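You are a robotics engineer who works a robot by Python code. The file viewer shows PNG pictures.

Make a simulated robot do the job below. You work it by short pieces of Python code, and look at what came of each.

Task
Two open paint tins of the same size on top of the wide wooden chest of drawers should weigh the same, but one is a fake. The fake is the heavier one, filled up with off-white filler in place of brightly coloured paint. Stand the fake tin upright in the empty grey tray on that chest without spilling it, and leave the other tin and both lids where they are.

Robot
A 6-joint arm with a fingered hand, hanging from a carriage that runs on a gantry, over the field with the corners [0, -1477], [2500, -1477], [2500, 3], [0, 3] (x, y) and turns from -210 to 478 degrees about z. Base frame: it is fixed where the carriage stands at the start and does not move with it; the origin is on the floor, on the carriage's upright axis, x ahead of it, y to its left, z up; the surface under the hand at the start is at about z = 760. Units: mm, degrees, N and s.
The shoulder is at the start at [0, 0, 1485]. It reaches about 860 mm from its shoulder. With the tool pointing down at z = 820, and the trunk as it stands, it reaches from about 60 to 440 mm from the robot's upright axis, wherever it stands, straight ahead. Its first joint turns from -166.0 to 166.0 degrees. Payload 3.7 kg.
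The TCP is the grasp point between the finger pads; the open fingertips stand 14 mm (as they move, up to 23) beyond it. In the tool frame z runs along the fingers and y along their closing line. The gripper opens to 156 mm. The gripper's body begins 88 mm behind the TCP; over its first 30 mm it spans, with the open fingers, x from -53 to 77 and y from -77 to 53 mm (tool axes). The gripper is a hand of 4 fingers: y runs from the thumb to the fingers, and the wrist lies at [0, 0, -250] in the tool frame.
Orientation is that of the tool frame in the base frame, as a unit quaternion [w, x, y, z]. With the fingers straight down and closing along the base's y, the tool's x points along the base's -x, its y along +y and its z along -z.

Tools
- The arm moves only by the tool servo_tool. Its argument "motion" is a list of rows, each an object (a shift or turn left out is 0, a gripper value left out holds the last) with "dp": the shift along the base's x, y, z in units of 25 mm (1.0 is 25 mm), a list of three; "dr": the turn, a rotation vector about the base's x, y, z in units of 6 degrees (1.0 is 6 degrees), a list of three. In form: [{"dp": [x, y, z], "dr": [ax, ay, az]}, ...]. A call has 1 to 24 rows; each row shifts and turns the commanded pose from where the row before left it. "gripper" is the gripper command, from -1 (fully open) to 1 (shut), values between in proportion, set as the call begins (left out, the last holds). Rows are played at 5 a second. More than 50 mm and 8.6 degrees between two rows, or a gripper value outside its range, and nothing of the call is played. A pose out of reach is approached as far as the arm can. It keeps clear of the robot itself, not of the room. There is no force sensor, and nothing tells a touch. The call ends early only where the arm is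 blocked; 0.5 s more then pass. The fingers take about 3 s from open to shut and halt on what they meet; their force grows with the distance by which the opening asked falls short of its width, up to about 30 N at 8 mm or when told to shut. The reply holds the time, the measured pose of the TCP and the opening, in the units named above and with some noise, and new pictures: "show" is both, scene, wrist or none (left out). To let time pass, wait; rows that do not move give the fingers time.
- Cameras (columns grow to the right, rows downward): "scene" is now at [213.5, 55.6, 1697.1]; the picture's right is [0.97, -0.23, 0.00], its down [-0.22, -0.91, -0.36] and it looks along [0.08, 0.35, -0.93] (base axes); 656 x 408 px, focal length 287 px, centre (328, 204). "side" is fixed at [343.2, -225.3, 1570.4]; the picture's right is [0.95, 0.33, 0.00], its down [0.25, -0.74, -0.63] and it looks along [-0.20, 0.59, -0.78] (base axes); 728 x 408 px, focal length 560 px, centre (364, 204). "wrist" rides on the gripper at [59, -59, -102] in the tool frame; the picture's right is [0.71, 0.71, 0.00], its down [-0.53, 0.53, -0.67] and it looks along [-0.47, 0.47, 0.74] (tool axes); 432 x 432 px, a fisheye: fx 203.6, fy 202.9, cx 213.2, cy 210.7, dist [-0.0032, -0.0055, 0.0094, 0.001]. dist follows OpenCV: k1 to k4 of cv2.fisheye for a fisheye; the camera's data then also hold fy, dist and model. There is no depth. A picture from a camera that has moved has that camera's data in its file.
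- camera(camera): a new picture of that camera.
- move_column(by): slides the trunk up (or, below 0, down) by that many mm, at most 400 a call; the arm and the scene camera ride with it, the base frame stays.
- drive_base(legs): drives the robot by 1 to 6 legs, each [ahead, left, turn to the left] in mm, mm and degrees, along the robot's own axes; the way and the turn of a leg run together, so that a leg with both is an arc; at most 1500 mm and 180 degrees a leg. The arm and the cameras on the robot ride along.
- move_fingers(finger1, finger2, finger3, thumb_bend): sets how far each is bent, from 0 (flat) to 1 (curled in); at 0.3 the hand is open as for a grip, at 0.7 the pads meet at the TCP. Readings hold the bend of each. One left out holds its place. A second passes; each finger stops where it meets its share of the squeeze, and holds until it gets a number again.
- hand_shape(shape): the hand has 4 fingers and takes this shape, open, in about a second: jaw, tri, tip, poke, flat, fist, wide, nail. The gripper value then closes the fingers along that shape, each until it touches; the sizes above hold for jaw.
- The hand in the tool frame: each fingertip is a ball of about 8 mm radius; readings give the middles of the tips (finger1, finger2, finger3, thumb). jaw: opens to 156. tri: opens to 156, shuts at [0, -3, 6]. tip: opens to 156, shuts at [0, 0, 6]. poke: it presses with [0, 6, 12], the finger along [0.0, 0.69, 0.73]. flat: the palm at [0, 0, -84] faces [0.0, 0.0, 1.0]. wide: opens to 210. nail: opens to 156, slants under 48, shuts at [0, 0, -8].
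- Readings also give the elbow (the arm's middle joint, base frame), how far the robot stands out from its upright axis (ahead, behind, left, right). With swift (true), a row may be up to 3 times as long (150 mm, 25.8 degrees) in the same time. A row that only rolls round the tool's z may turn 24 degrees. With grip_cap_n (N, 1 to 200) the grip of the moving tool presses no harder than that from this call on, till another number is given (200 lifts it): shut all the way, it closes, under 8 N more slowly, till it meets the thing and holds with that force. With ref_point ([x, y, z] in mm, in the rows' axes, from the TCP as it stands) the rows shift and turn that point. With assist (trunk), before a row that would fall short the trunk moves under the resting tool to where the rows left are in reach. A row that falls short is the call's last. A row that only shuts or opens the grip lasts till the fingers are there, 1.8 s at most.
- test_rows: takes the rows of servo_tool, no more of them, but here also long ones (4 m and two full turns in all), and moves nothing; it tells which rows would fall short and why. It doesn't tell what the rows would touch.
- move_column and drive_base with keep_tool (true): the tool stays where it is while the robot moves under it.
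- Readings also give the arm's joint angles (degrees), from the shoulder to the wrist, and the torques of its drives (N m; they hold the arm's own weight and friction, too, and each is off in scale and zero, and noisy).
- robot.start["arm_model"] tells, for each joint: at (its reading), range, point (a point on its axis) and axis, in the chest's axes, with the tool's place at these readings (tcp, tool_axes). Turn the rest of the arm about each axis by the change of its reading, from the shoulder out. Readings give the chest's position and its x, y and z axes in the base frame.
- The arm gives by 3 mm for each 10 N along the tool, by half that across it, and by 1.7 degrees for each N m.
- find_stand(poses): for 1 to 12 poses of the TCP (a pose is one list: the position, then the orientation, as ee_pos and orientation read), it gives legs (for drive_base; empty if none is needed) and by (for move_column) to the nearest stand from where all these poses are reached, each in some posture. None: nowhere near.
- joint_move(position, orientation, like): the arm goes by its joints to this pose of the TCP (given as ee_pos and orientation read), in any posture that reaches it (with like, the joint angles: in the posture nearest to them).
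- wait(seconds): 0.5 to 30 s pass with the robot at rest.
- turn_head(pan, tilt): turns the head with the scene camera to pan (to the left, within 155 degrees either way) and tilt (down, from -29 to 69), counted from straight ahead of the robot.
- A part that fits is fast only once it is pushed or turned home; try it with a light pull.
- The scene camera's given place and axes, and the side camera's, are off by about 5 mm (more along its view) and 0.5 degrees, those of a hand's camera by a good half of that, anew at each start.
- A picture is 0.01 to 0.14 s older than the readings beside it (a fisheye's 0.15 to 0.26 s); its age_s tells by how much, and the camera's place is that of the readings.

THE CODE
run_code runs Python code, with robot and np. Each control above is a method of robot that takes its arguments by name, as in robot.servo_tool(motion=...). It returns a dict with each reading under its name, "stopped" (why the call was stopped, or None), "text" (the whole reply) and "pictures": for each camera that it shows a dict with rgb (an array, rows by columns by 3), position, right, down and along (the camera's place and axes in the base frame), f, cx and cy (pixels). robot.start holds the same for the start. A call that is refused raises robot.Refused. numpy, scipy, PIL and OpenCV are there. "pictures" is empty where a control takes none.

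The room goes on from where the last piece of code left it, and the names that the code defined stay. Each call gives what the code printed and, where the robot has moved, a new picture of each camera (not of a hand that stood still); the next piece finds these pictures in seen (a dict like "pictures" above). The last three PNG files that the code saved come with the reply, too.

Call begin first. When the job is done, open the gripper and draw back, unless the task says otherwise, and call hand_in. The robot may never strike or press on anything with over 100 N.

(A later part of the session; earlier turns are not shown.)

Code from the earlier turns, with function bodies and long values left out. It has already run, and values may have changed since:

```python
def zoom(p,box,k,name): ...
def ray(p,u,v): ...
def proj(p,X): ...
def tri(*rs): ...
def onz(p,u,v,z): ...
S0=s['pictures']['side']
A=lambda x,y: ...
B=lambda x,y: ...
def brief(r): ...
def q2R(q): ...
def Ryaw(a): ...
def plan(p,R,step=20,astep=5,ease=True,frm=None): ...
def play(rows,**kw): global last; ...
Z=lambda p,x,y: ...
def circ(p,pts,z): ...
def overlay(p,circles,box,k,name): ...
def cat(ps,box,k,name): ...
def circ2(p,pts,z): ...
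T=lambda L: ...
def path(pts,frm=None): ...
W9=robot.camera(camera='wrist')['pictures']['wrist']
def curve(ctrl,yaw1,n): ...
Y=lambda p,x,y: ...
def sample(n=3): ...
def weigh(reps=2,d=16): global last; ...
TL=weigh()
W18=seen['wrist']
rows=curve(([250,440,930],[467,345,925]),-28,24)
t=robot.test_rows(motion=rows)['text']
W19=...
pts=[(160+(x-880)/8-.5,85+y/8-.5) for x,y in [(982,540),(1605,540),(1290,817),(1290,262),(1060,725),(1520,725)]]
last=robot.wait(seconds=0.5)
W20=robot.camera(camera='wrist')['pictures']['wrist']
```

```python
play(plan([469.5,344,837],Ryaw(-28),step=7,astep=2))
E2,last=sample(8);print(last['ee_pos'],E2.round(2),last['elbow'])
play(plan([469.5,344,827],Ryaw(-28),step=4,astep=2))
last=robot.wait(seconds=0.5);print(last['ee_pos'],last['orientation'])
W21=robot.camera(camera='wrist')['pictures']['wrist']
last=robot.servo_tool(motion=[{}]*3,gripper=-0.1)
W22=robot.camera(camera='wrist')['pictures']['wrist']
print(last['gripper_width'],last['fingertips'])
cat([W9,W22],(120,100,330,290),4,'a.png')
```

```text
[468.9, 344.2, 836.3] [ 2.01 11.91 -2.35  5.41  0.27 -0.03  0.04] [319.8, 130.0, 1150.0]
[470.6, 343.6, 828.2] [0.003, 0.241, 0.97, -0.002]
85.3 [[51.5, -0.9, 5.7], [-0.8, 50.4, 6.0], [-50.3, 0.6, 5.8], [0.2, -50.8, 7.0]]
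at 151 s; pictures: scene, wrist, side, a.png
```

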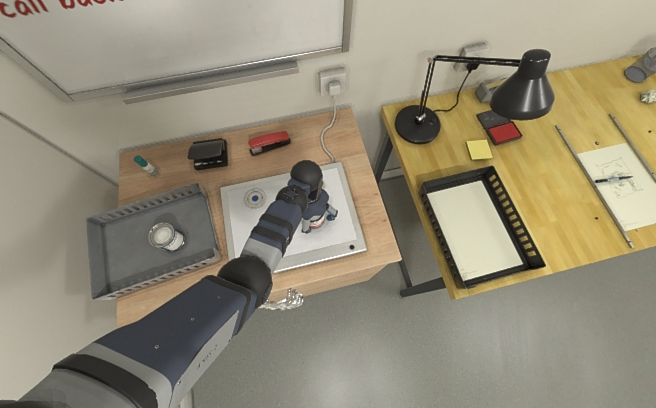

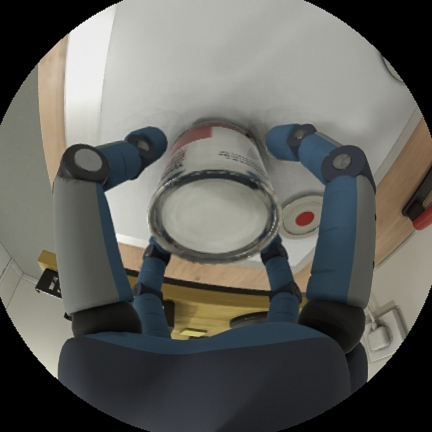

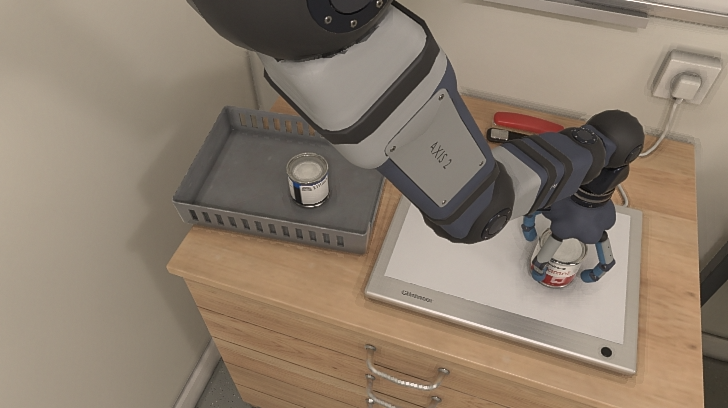

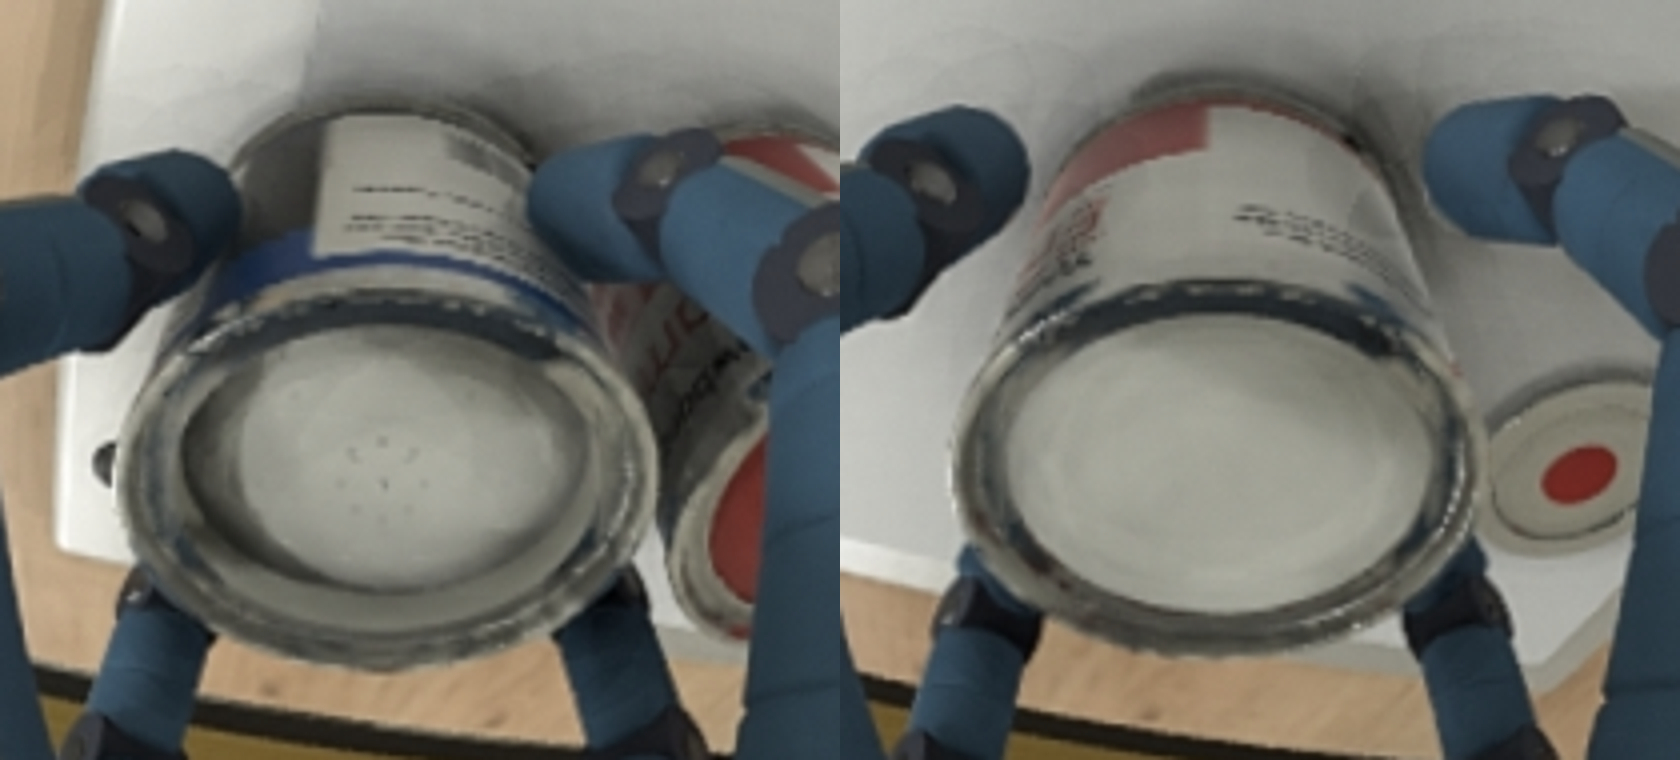

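```python
last=robot.servo_tool(motion=[{'dp':[-0.3/25,-0.4/25,-0.4/25]}]*2+[{}])
print(last['ee_pos'])
last=robot.servo_tool(motion=[{}]*10,gripper=1,grip_cap_n=3)
print(last['gripper_width'],last['fingertips'])
last=robot.servo_tool(motion=[{}]*4,gripper=1,grip_cap_n=10)
last=robot.servo_tool(motion=[{}]*5,gripper=1,grip_cap_n=28)
print(last['gripper_width'],last['fingertips'],last['ee_pos'],last['orientation']);G2=last
last=robot.servo_tool(motion=[{'dp':[0,0,0.75/25]}]*12)
L2,last=sample(8);print(last['ee_pos'],last['orientation'],L2.round(2),last['elbow'])
d=L2-E2;print(d.round(2))
rad=np.hypot(last['ee_pos'][0]-228.2,last['ee_pos'][1]);re=np.hypot(last['elbow'][0]-228.2,last['elbow'][1])
print('N',d[1]/rad*1000,d[3]/(rad-re)*1000)
W23=robot.camera(camera='wrist')['pictures']['wrist']
cat([W22,W23],(120,100,330,290),4,'a.png')
```

```text
[469.3, 342.3, 827.6]
67.1 [[41.4, -0.6, 5.4], [0.0, 42.2, 7.0], [-42.3, 0.1, 5.8], [0.0, -42.0, 6.1]]
65.7 [[39.7, -0.6, 6.3], [0.8, 41.0, 6.4], [-40.1, 0.1, 4.6], [-0.4, -40.0, 4.8]] [469.0, 342.6, 826.7] [0.003, 0.241, 0.97, -0.002]
[468.1, 343.2, 836.2] [0.003, 0.241, 0.97, -0.002] [ 2.   13.13 -2.35  6.14  0.28 -0.02  0.04] [315.9, 132.7, 1148.0]
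[-0.01  1.22 -0.    0.73  0.01  0.01  0.  ]
N 2.9195138103354363 2.7919778867842817
at 164 s; pictures: scene, wrist, side, a.png
```

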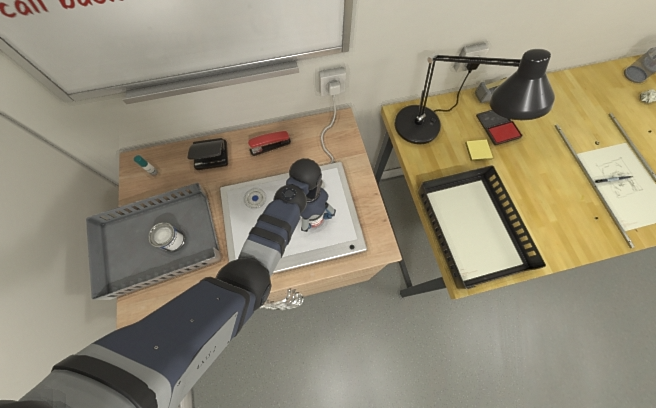

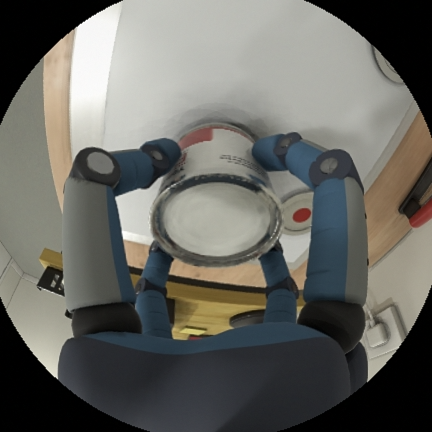

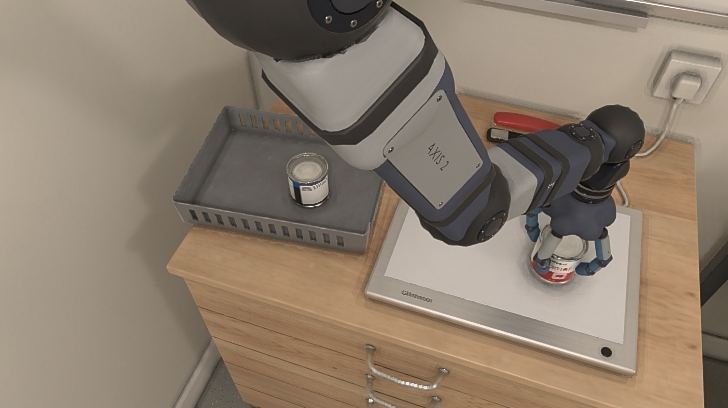

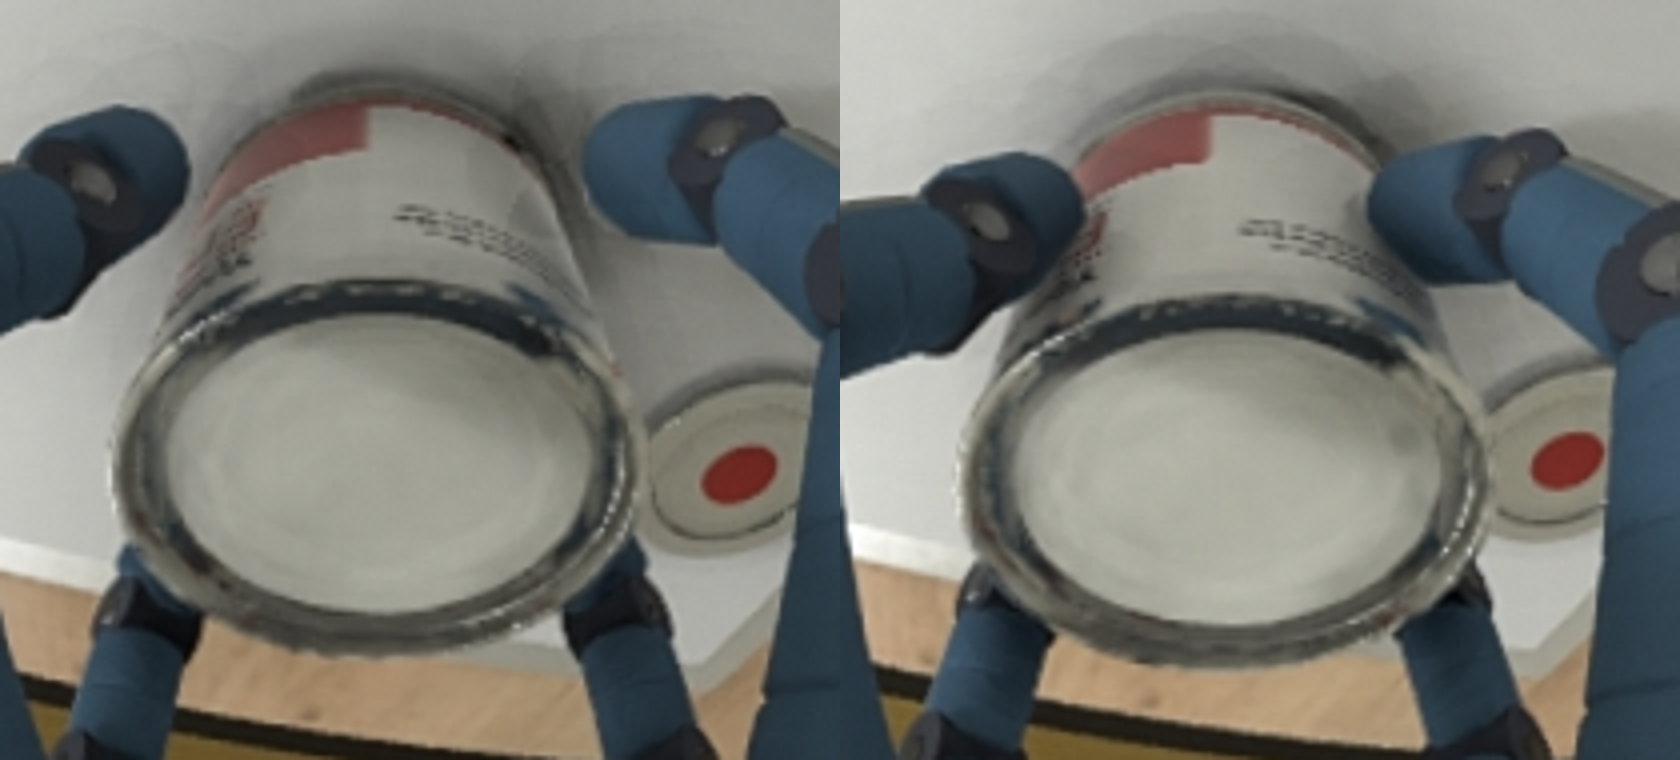

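```python
import time
def sampleN(n):
    T=[];P=[];Q=[]
    for i in range(n):
        r=robot.wait(seconds=0.5);T.append(r['joint torques']);P.append(r['ee_pos']);Q.append(r['joint angles'])
    T=np.array(T);return dict(T=T,m=T.mean(0),se=T.std(0,ddof=1)/np.sqrt(n),p=np.mean(P,0),q=np.mean(Q,0),elbow=r['elbow']),r
t=time.time()
RL,last=sampleN(40)
np.set_printoptions(suppress=True,precision=3)
print(RL['m'], RL['se'], RL['p'], RL['q'], time.time()-t)
print(RL['T'][:,1],RL['T'][:,3])
```

```text
[ 2.009 13.125 -2.347  6.126  0.282 -0.026  0.037] [0.009 0.011 0.006 0.008 0.002 0.002 0.002] [468.07 343.2  836.2 ] [-56.2  21.8   0.   62.2   4.  -84.  -10. ] 37.988261461257935
[13.11 13.03 13.03 13.09 13.14 13.19 13.17 13.12 13.02 13.12 13.11 13.16
 13.08 13.09 13.06 13.13 13.03 13.09 13.16 13.16 13.01 13.1  13.08 13.2
 13.16 13.32 13.19 13.13 13.18 13.03 13.08 13.16 13.1  13.06 13.11 13.25
 13.13 13.16 13.31 13.13] [6.12 6.17 6.11 6.21 6.04 6.13 6.09 6.16 6.17 6.13 6.11 6.14 6.07 6.13
 6.2  6.1  6.17 6.12 6.07 6.04 6.18 6.19 6.08 6.16 6.21 6.12 6.18 6.17
 6.15 6.12 6.12 6.04 6.13 6.2  6.04 6.14 6.05 6.13 6.04 6.12]
at 184 s; pictures: scene, wrist, side
```

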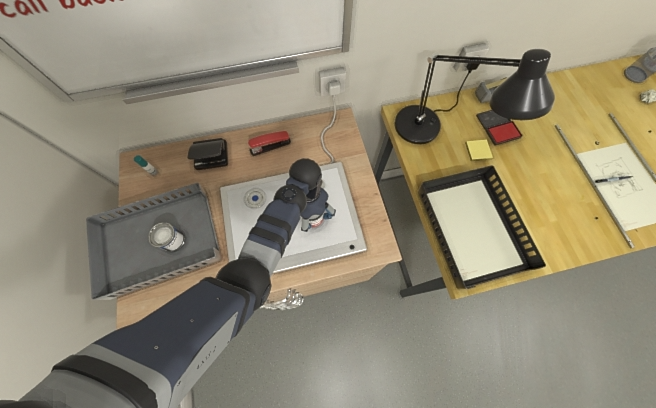

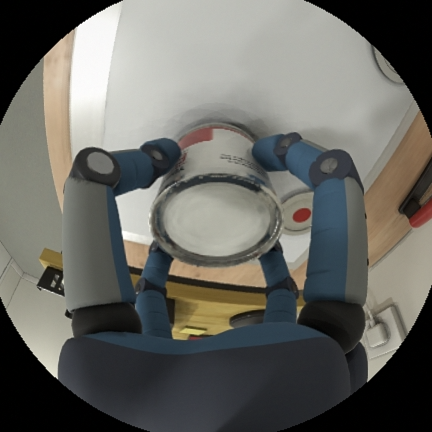

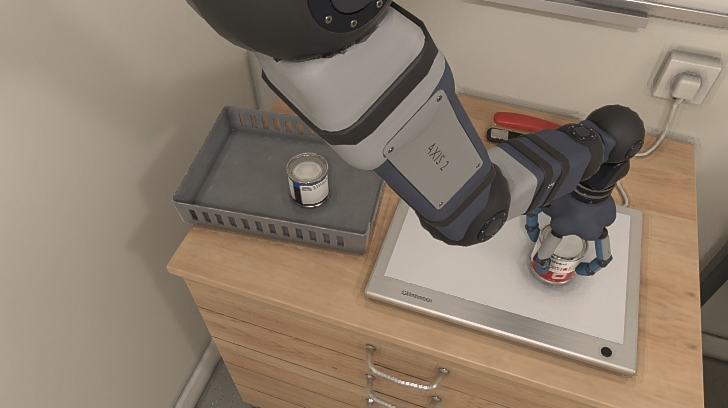

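```python
last=robot.servo_tool(motion=[{'dp':[0,0,-0.65/25]}]*10)
t,last=sample(2);print(last['ee_pos'],t)
for i in range(6):
    if t[1]<12.45: break
    last=robot.servo_tool(motion=[{'dp':[0,0,-0.5/25]}]*2)
    t,last=sample(2);print(last['ee_pos'],t)
if t[1]<12.45:
    last=robot.servo_tool(motion=[{}]*4,gripper=1,grip_cap_n=10)
    last=robot.servo_tool(motion=[{}]*4,gripper=1,grip_cap_n=3)
    last=robot.servo_tool(motion=[{}]*5,gripper=0.02)
    last=robot.servo_tool(motion=[{}]*5,gripper=-0.42)
    print(last['gripper_width'])
    play(plan([468.1,343.2,836.2],Ryaw(-28),step=2,astep=2))
    RE,last=sampleN(24)
    print(RE['m'],RE['se'],RE['p'],RE['q']);print(RL['m']-RE['m'])
W24=robot.camera(camera='wrist')['pictures']['wrist']
cat([W22,W24],(120,100,330,290),4,'a.png')
```

```text
[469.8, 343.5, 828.9] [ 1.975 13.255 -2.255  6.065  0.265 -0.03   0.035]
[469.3, 342.0, 828.9] [ 1.97  13.19  -2.39   6.08   0.305 -0.015  0.04 ]
[467.8, 342.6, 827.9] [ 1.99  13.115 -2.425  6.075  0.285 -0.03   0.035]
[470.1, 341.0, 826.5] [ 2.005 13.    -2.32   5.99   0.325  0.005  0.035]
[470.2, 341.1, 826.3] [ 1.99  12.055 -2.35   5.42   0.255 -0.08   0.04 ]
107.4
[ 2.017 11.795 -2.369  5.407  0.26  -0.025  0.037] [0.011 0.016 0.013 0.009 0.003 0.002 0.002] [467.7   345.412 838.1  ] [-54.9  21.5   0.   63.   -2.3 -84.2  -5. ]
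[-0.008  1.33   0.021  0.72   0.022 -0.001 -0.   ]
at 215 s; pictures: scene, wrist, side, a.png
```

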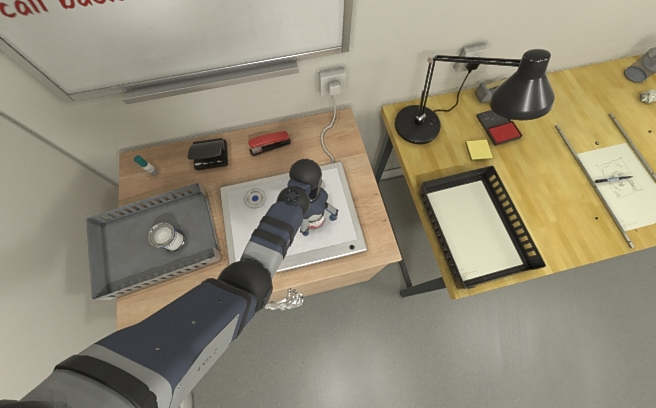

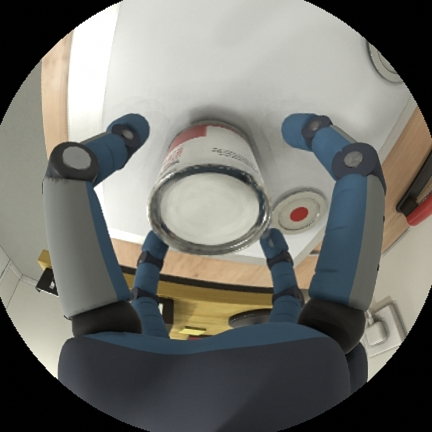

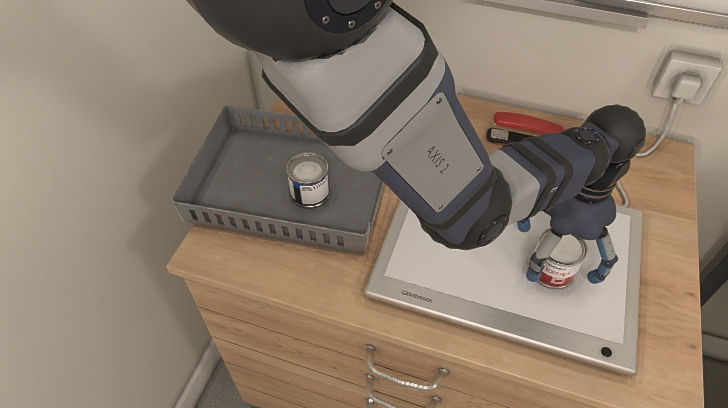

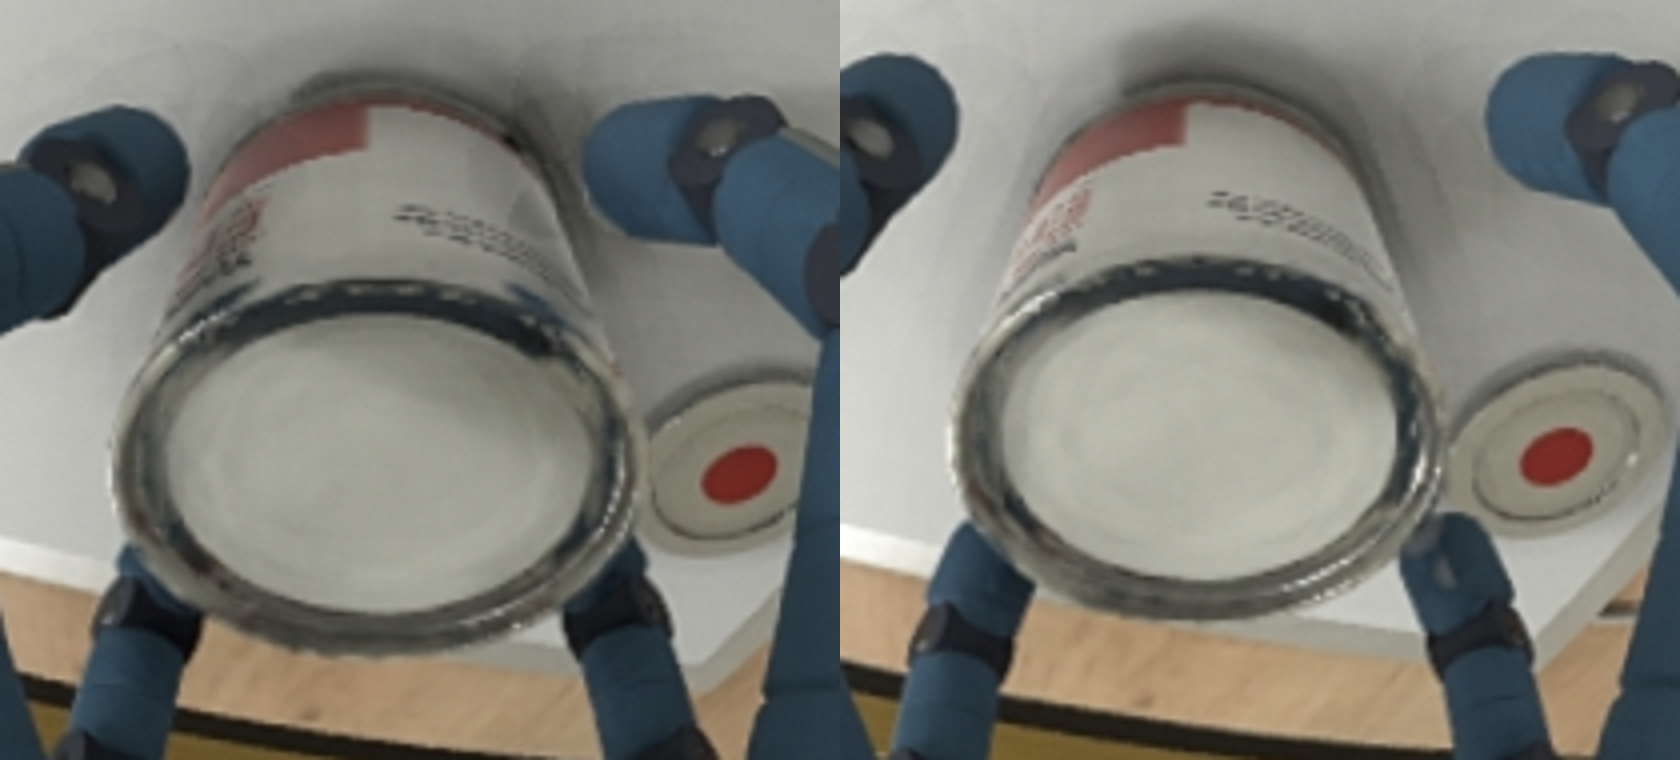

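```python
play(plan([468.5,343,925],Ryaw(-28),step=10,astep=2))
last=robot.servo_tool(motion=[{}]*4,gripper=-1)
last=robot.move_column(by=130)
rows=plan([560,120,1040],Ryaw(-45),step=25)
t=robot.test_rows(motion=rows)['text'];print(t)
if 'every row' in t: play(rows)
last=robot.wait(seconds=2);brief(last)
SF=robot.camera(camera='side')['pictures']['side']
CF=robot.camera(camera='scene')['pictures']['scene']
cat([S0,SF],(420,160,660,380),4,'a.png')
cat([S0,SF],(160,50,410,270),4,'b.png')
zoom(CF,(100,130,400,330),4,'c.png')
```

```text
every row is in reach
fingertips at the last pose, as now bent (base frame): [[499.0, 180.0, 1033.0], [621.0, 180.0, 1033.0], [621.0, 58.0, 1033.0], [499.0, 58.0, 1032.0]]
stopped None
time 227.8
ee_pos [559.8, 119.5, 1040.6]
orientation [-0.001, 0.384, 0.923, 0.0]
gripper_width 156.0
bend [0.3, 0.3, 0.3, 0.3]
joint angles [-20.0, 8.8, 0.0, 97.2, 0.2, -106.0, -25.1]
joint torques [2.05, 8.55, -2.24, 5.49, 0.26, -0.04, 0.05]
elbow [310.8, 29.9, 1248.5]
robot x, y, heading [224.9, 0.0, -0.4]
chest position [228.7, -0.4, 1580.2]
trunk travel left (down, up) [-648.0, 31.0]
at 228 s; pictures: scene, wrist, side, a.png, b.png, c.png
```

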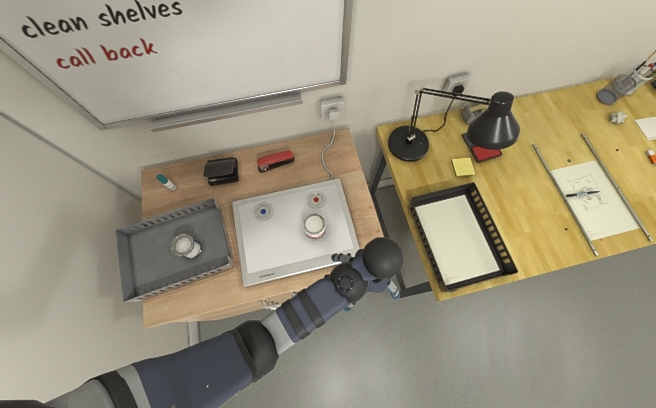

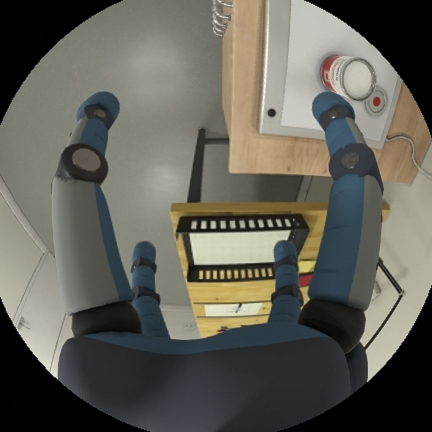

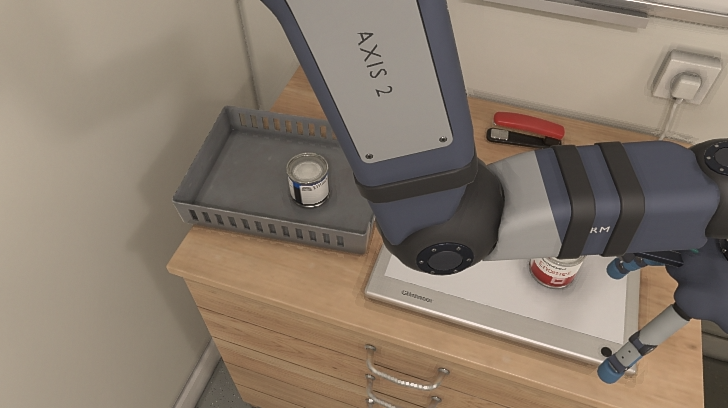

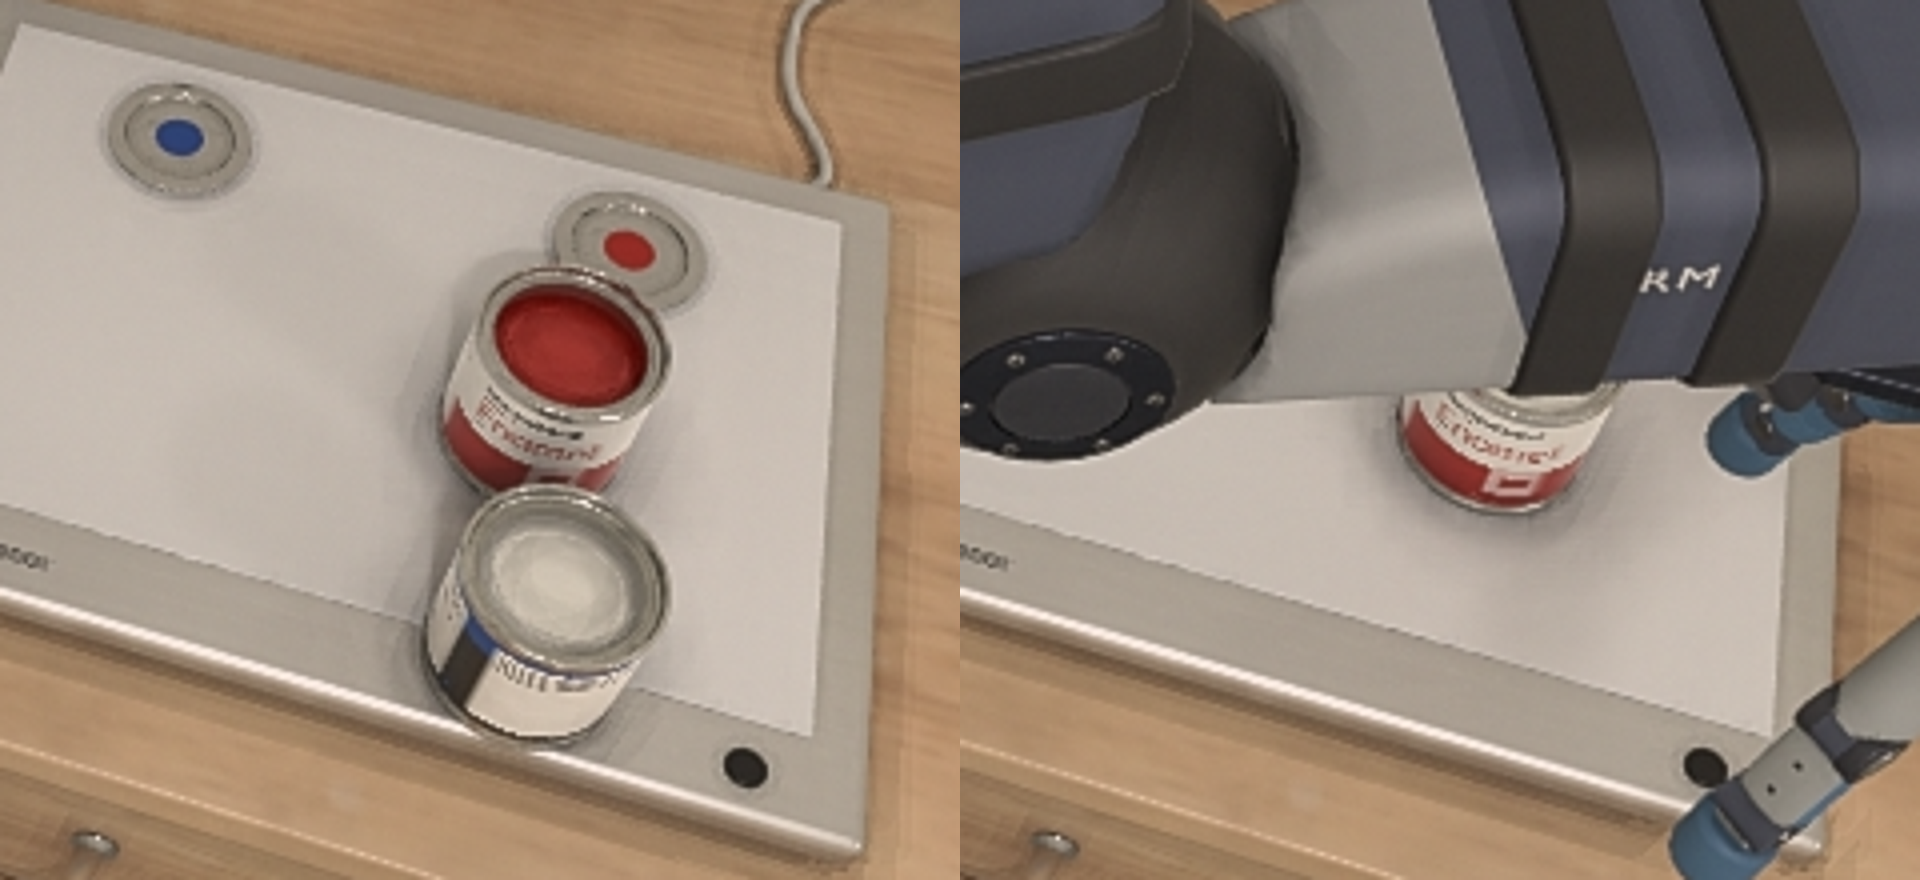

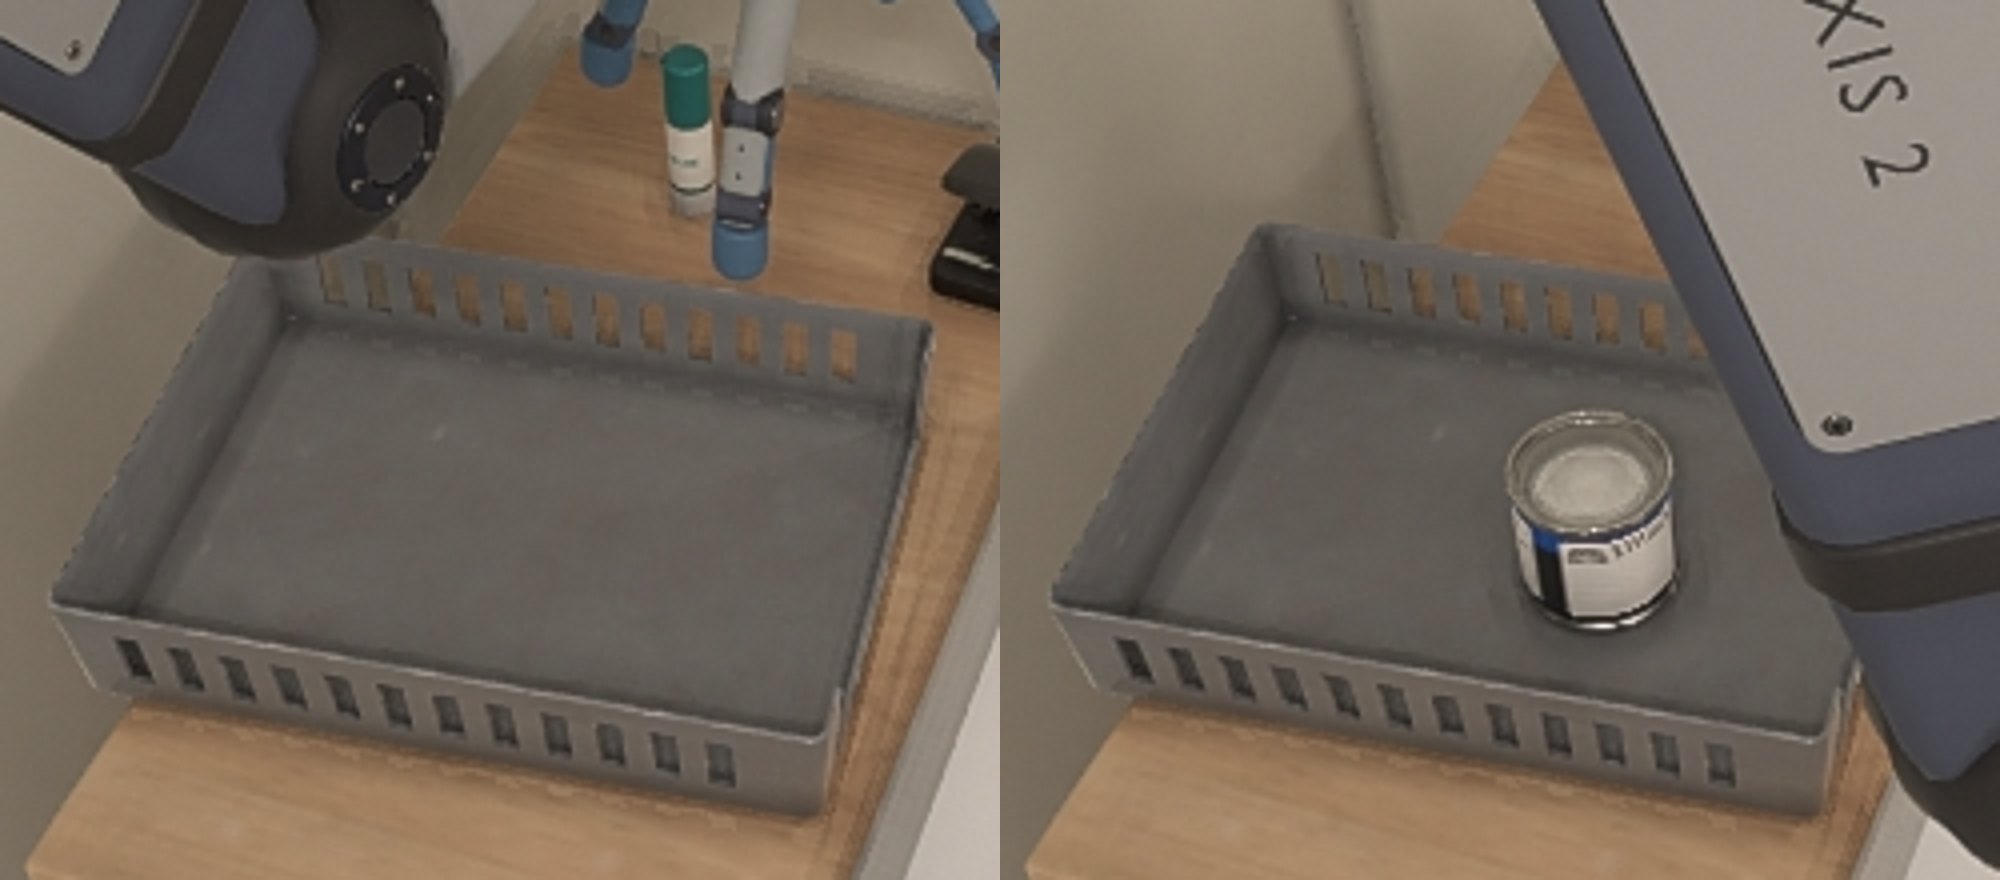

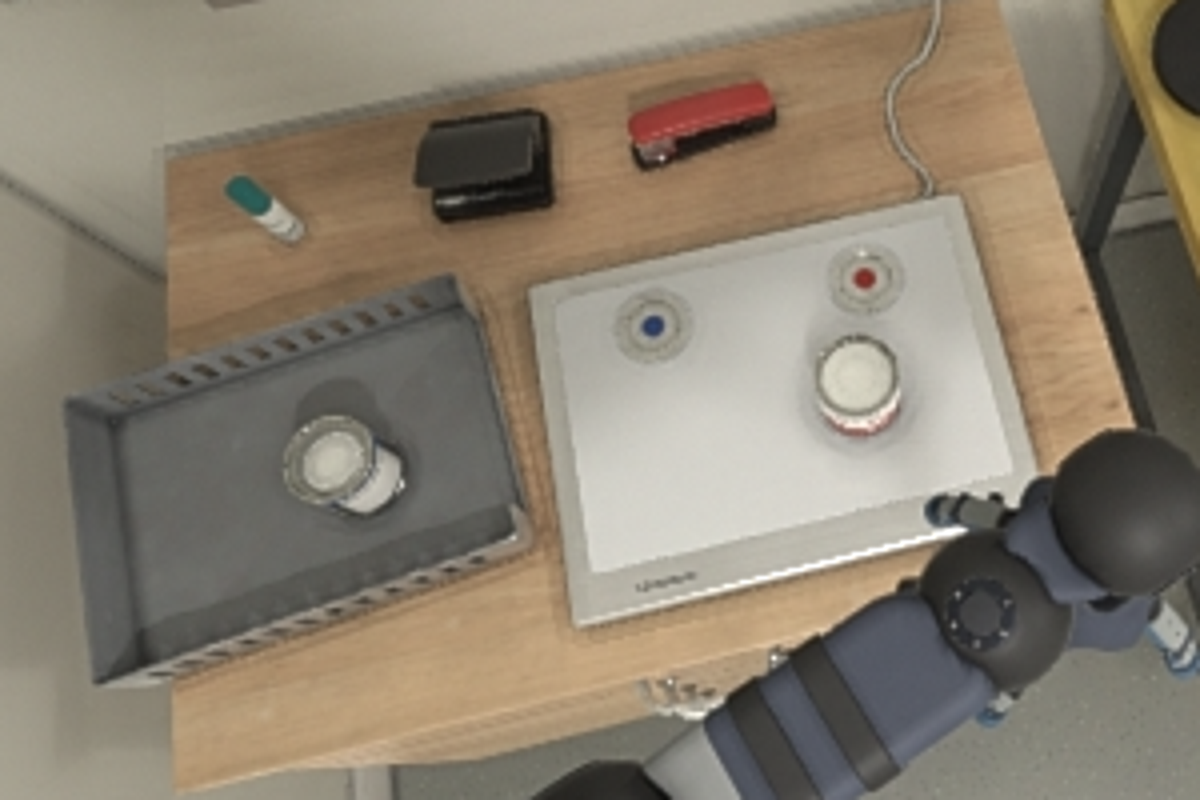

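Request:
hand_in()

```text
Handed in.
```

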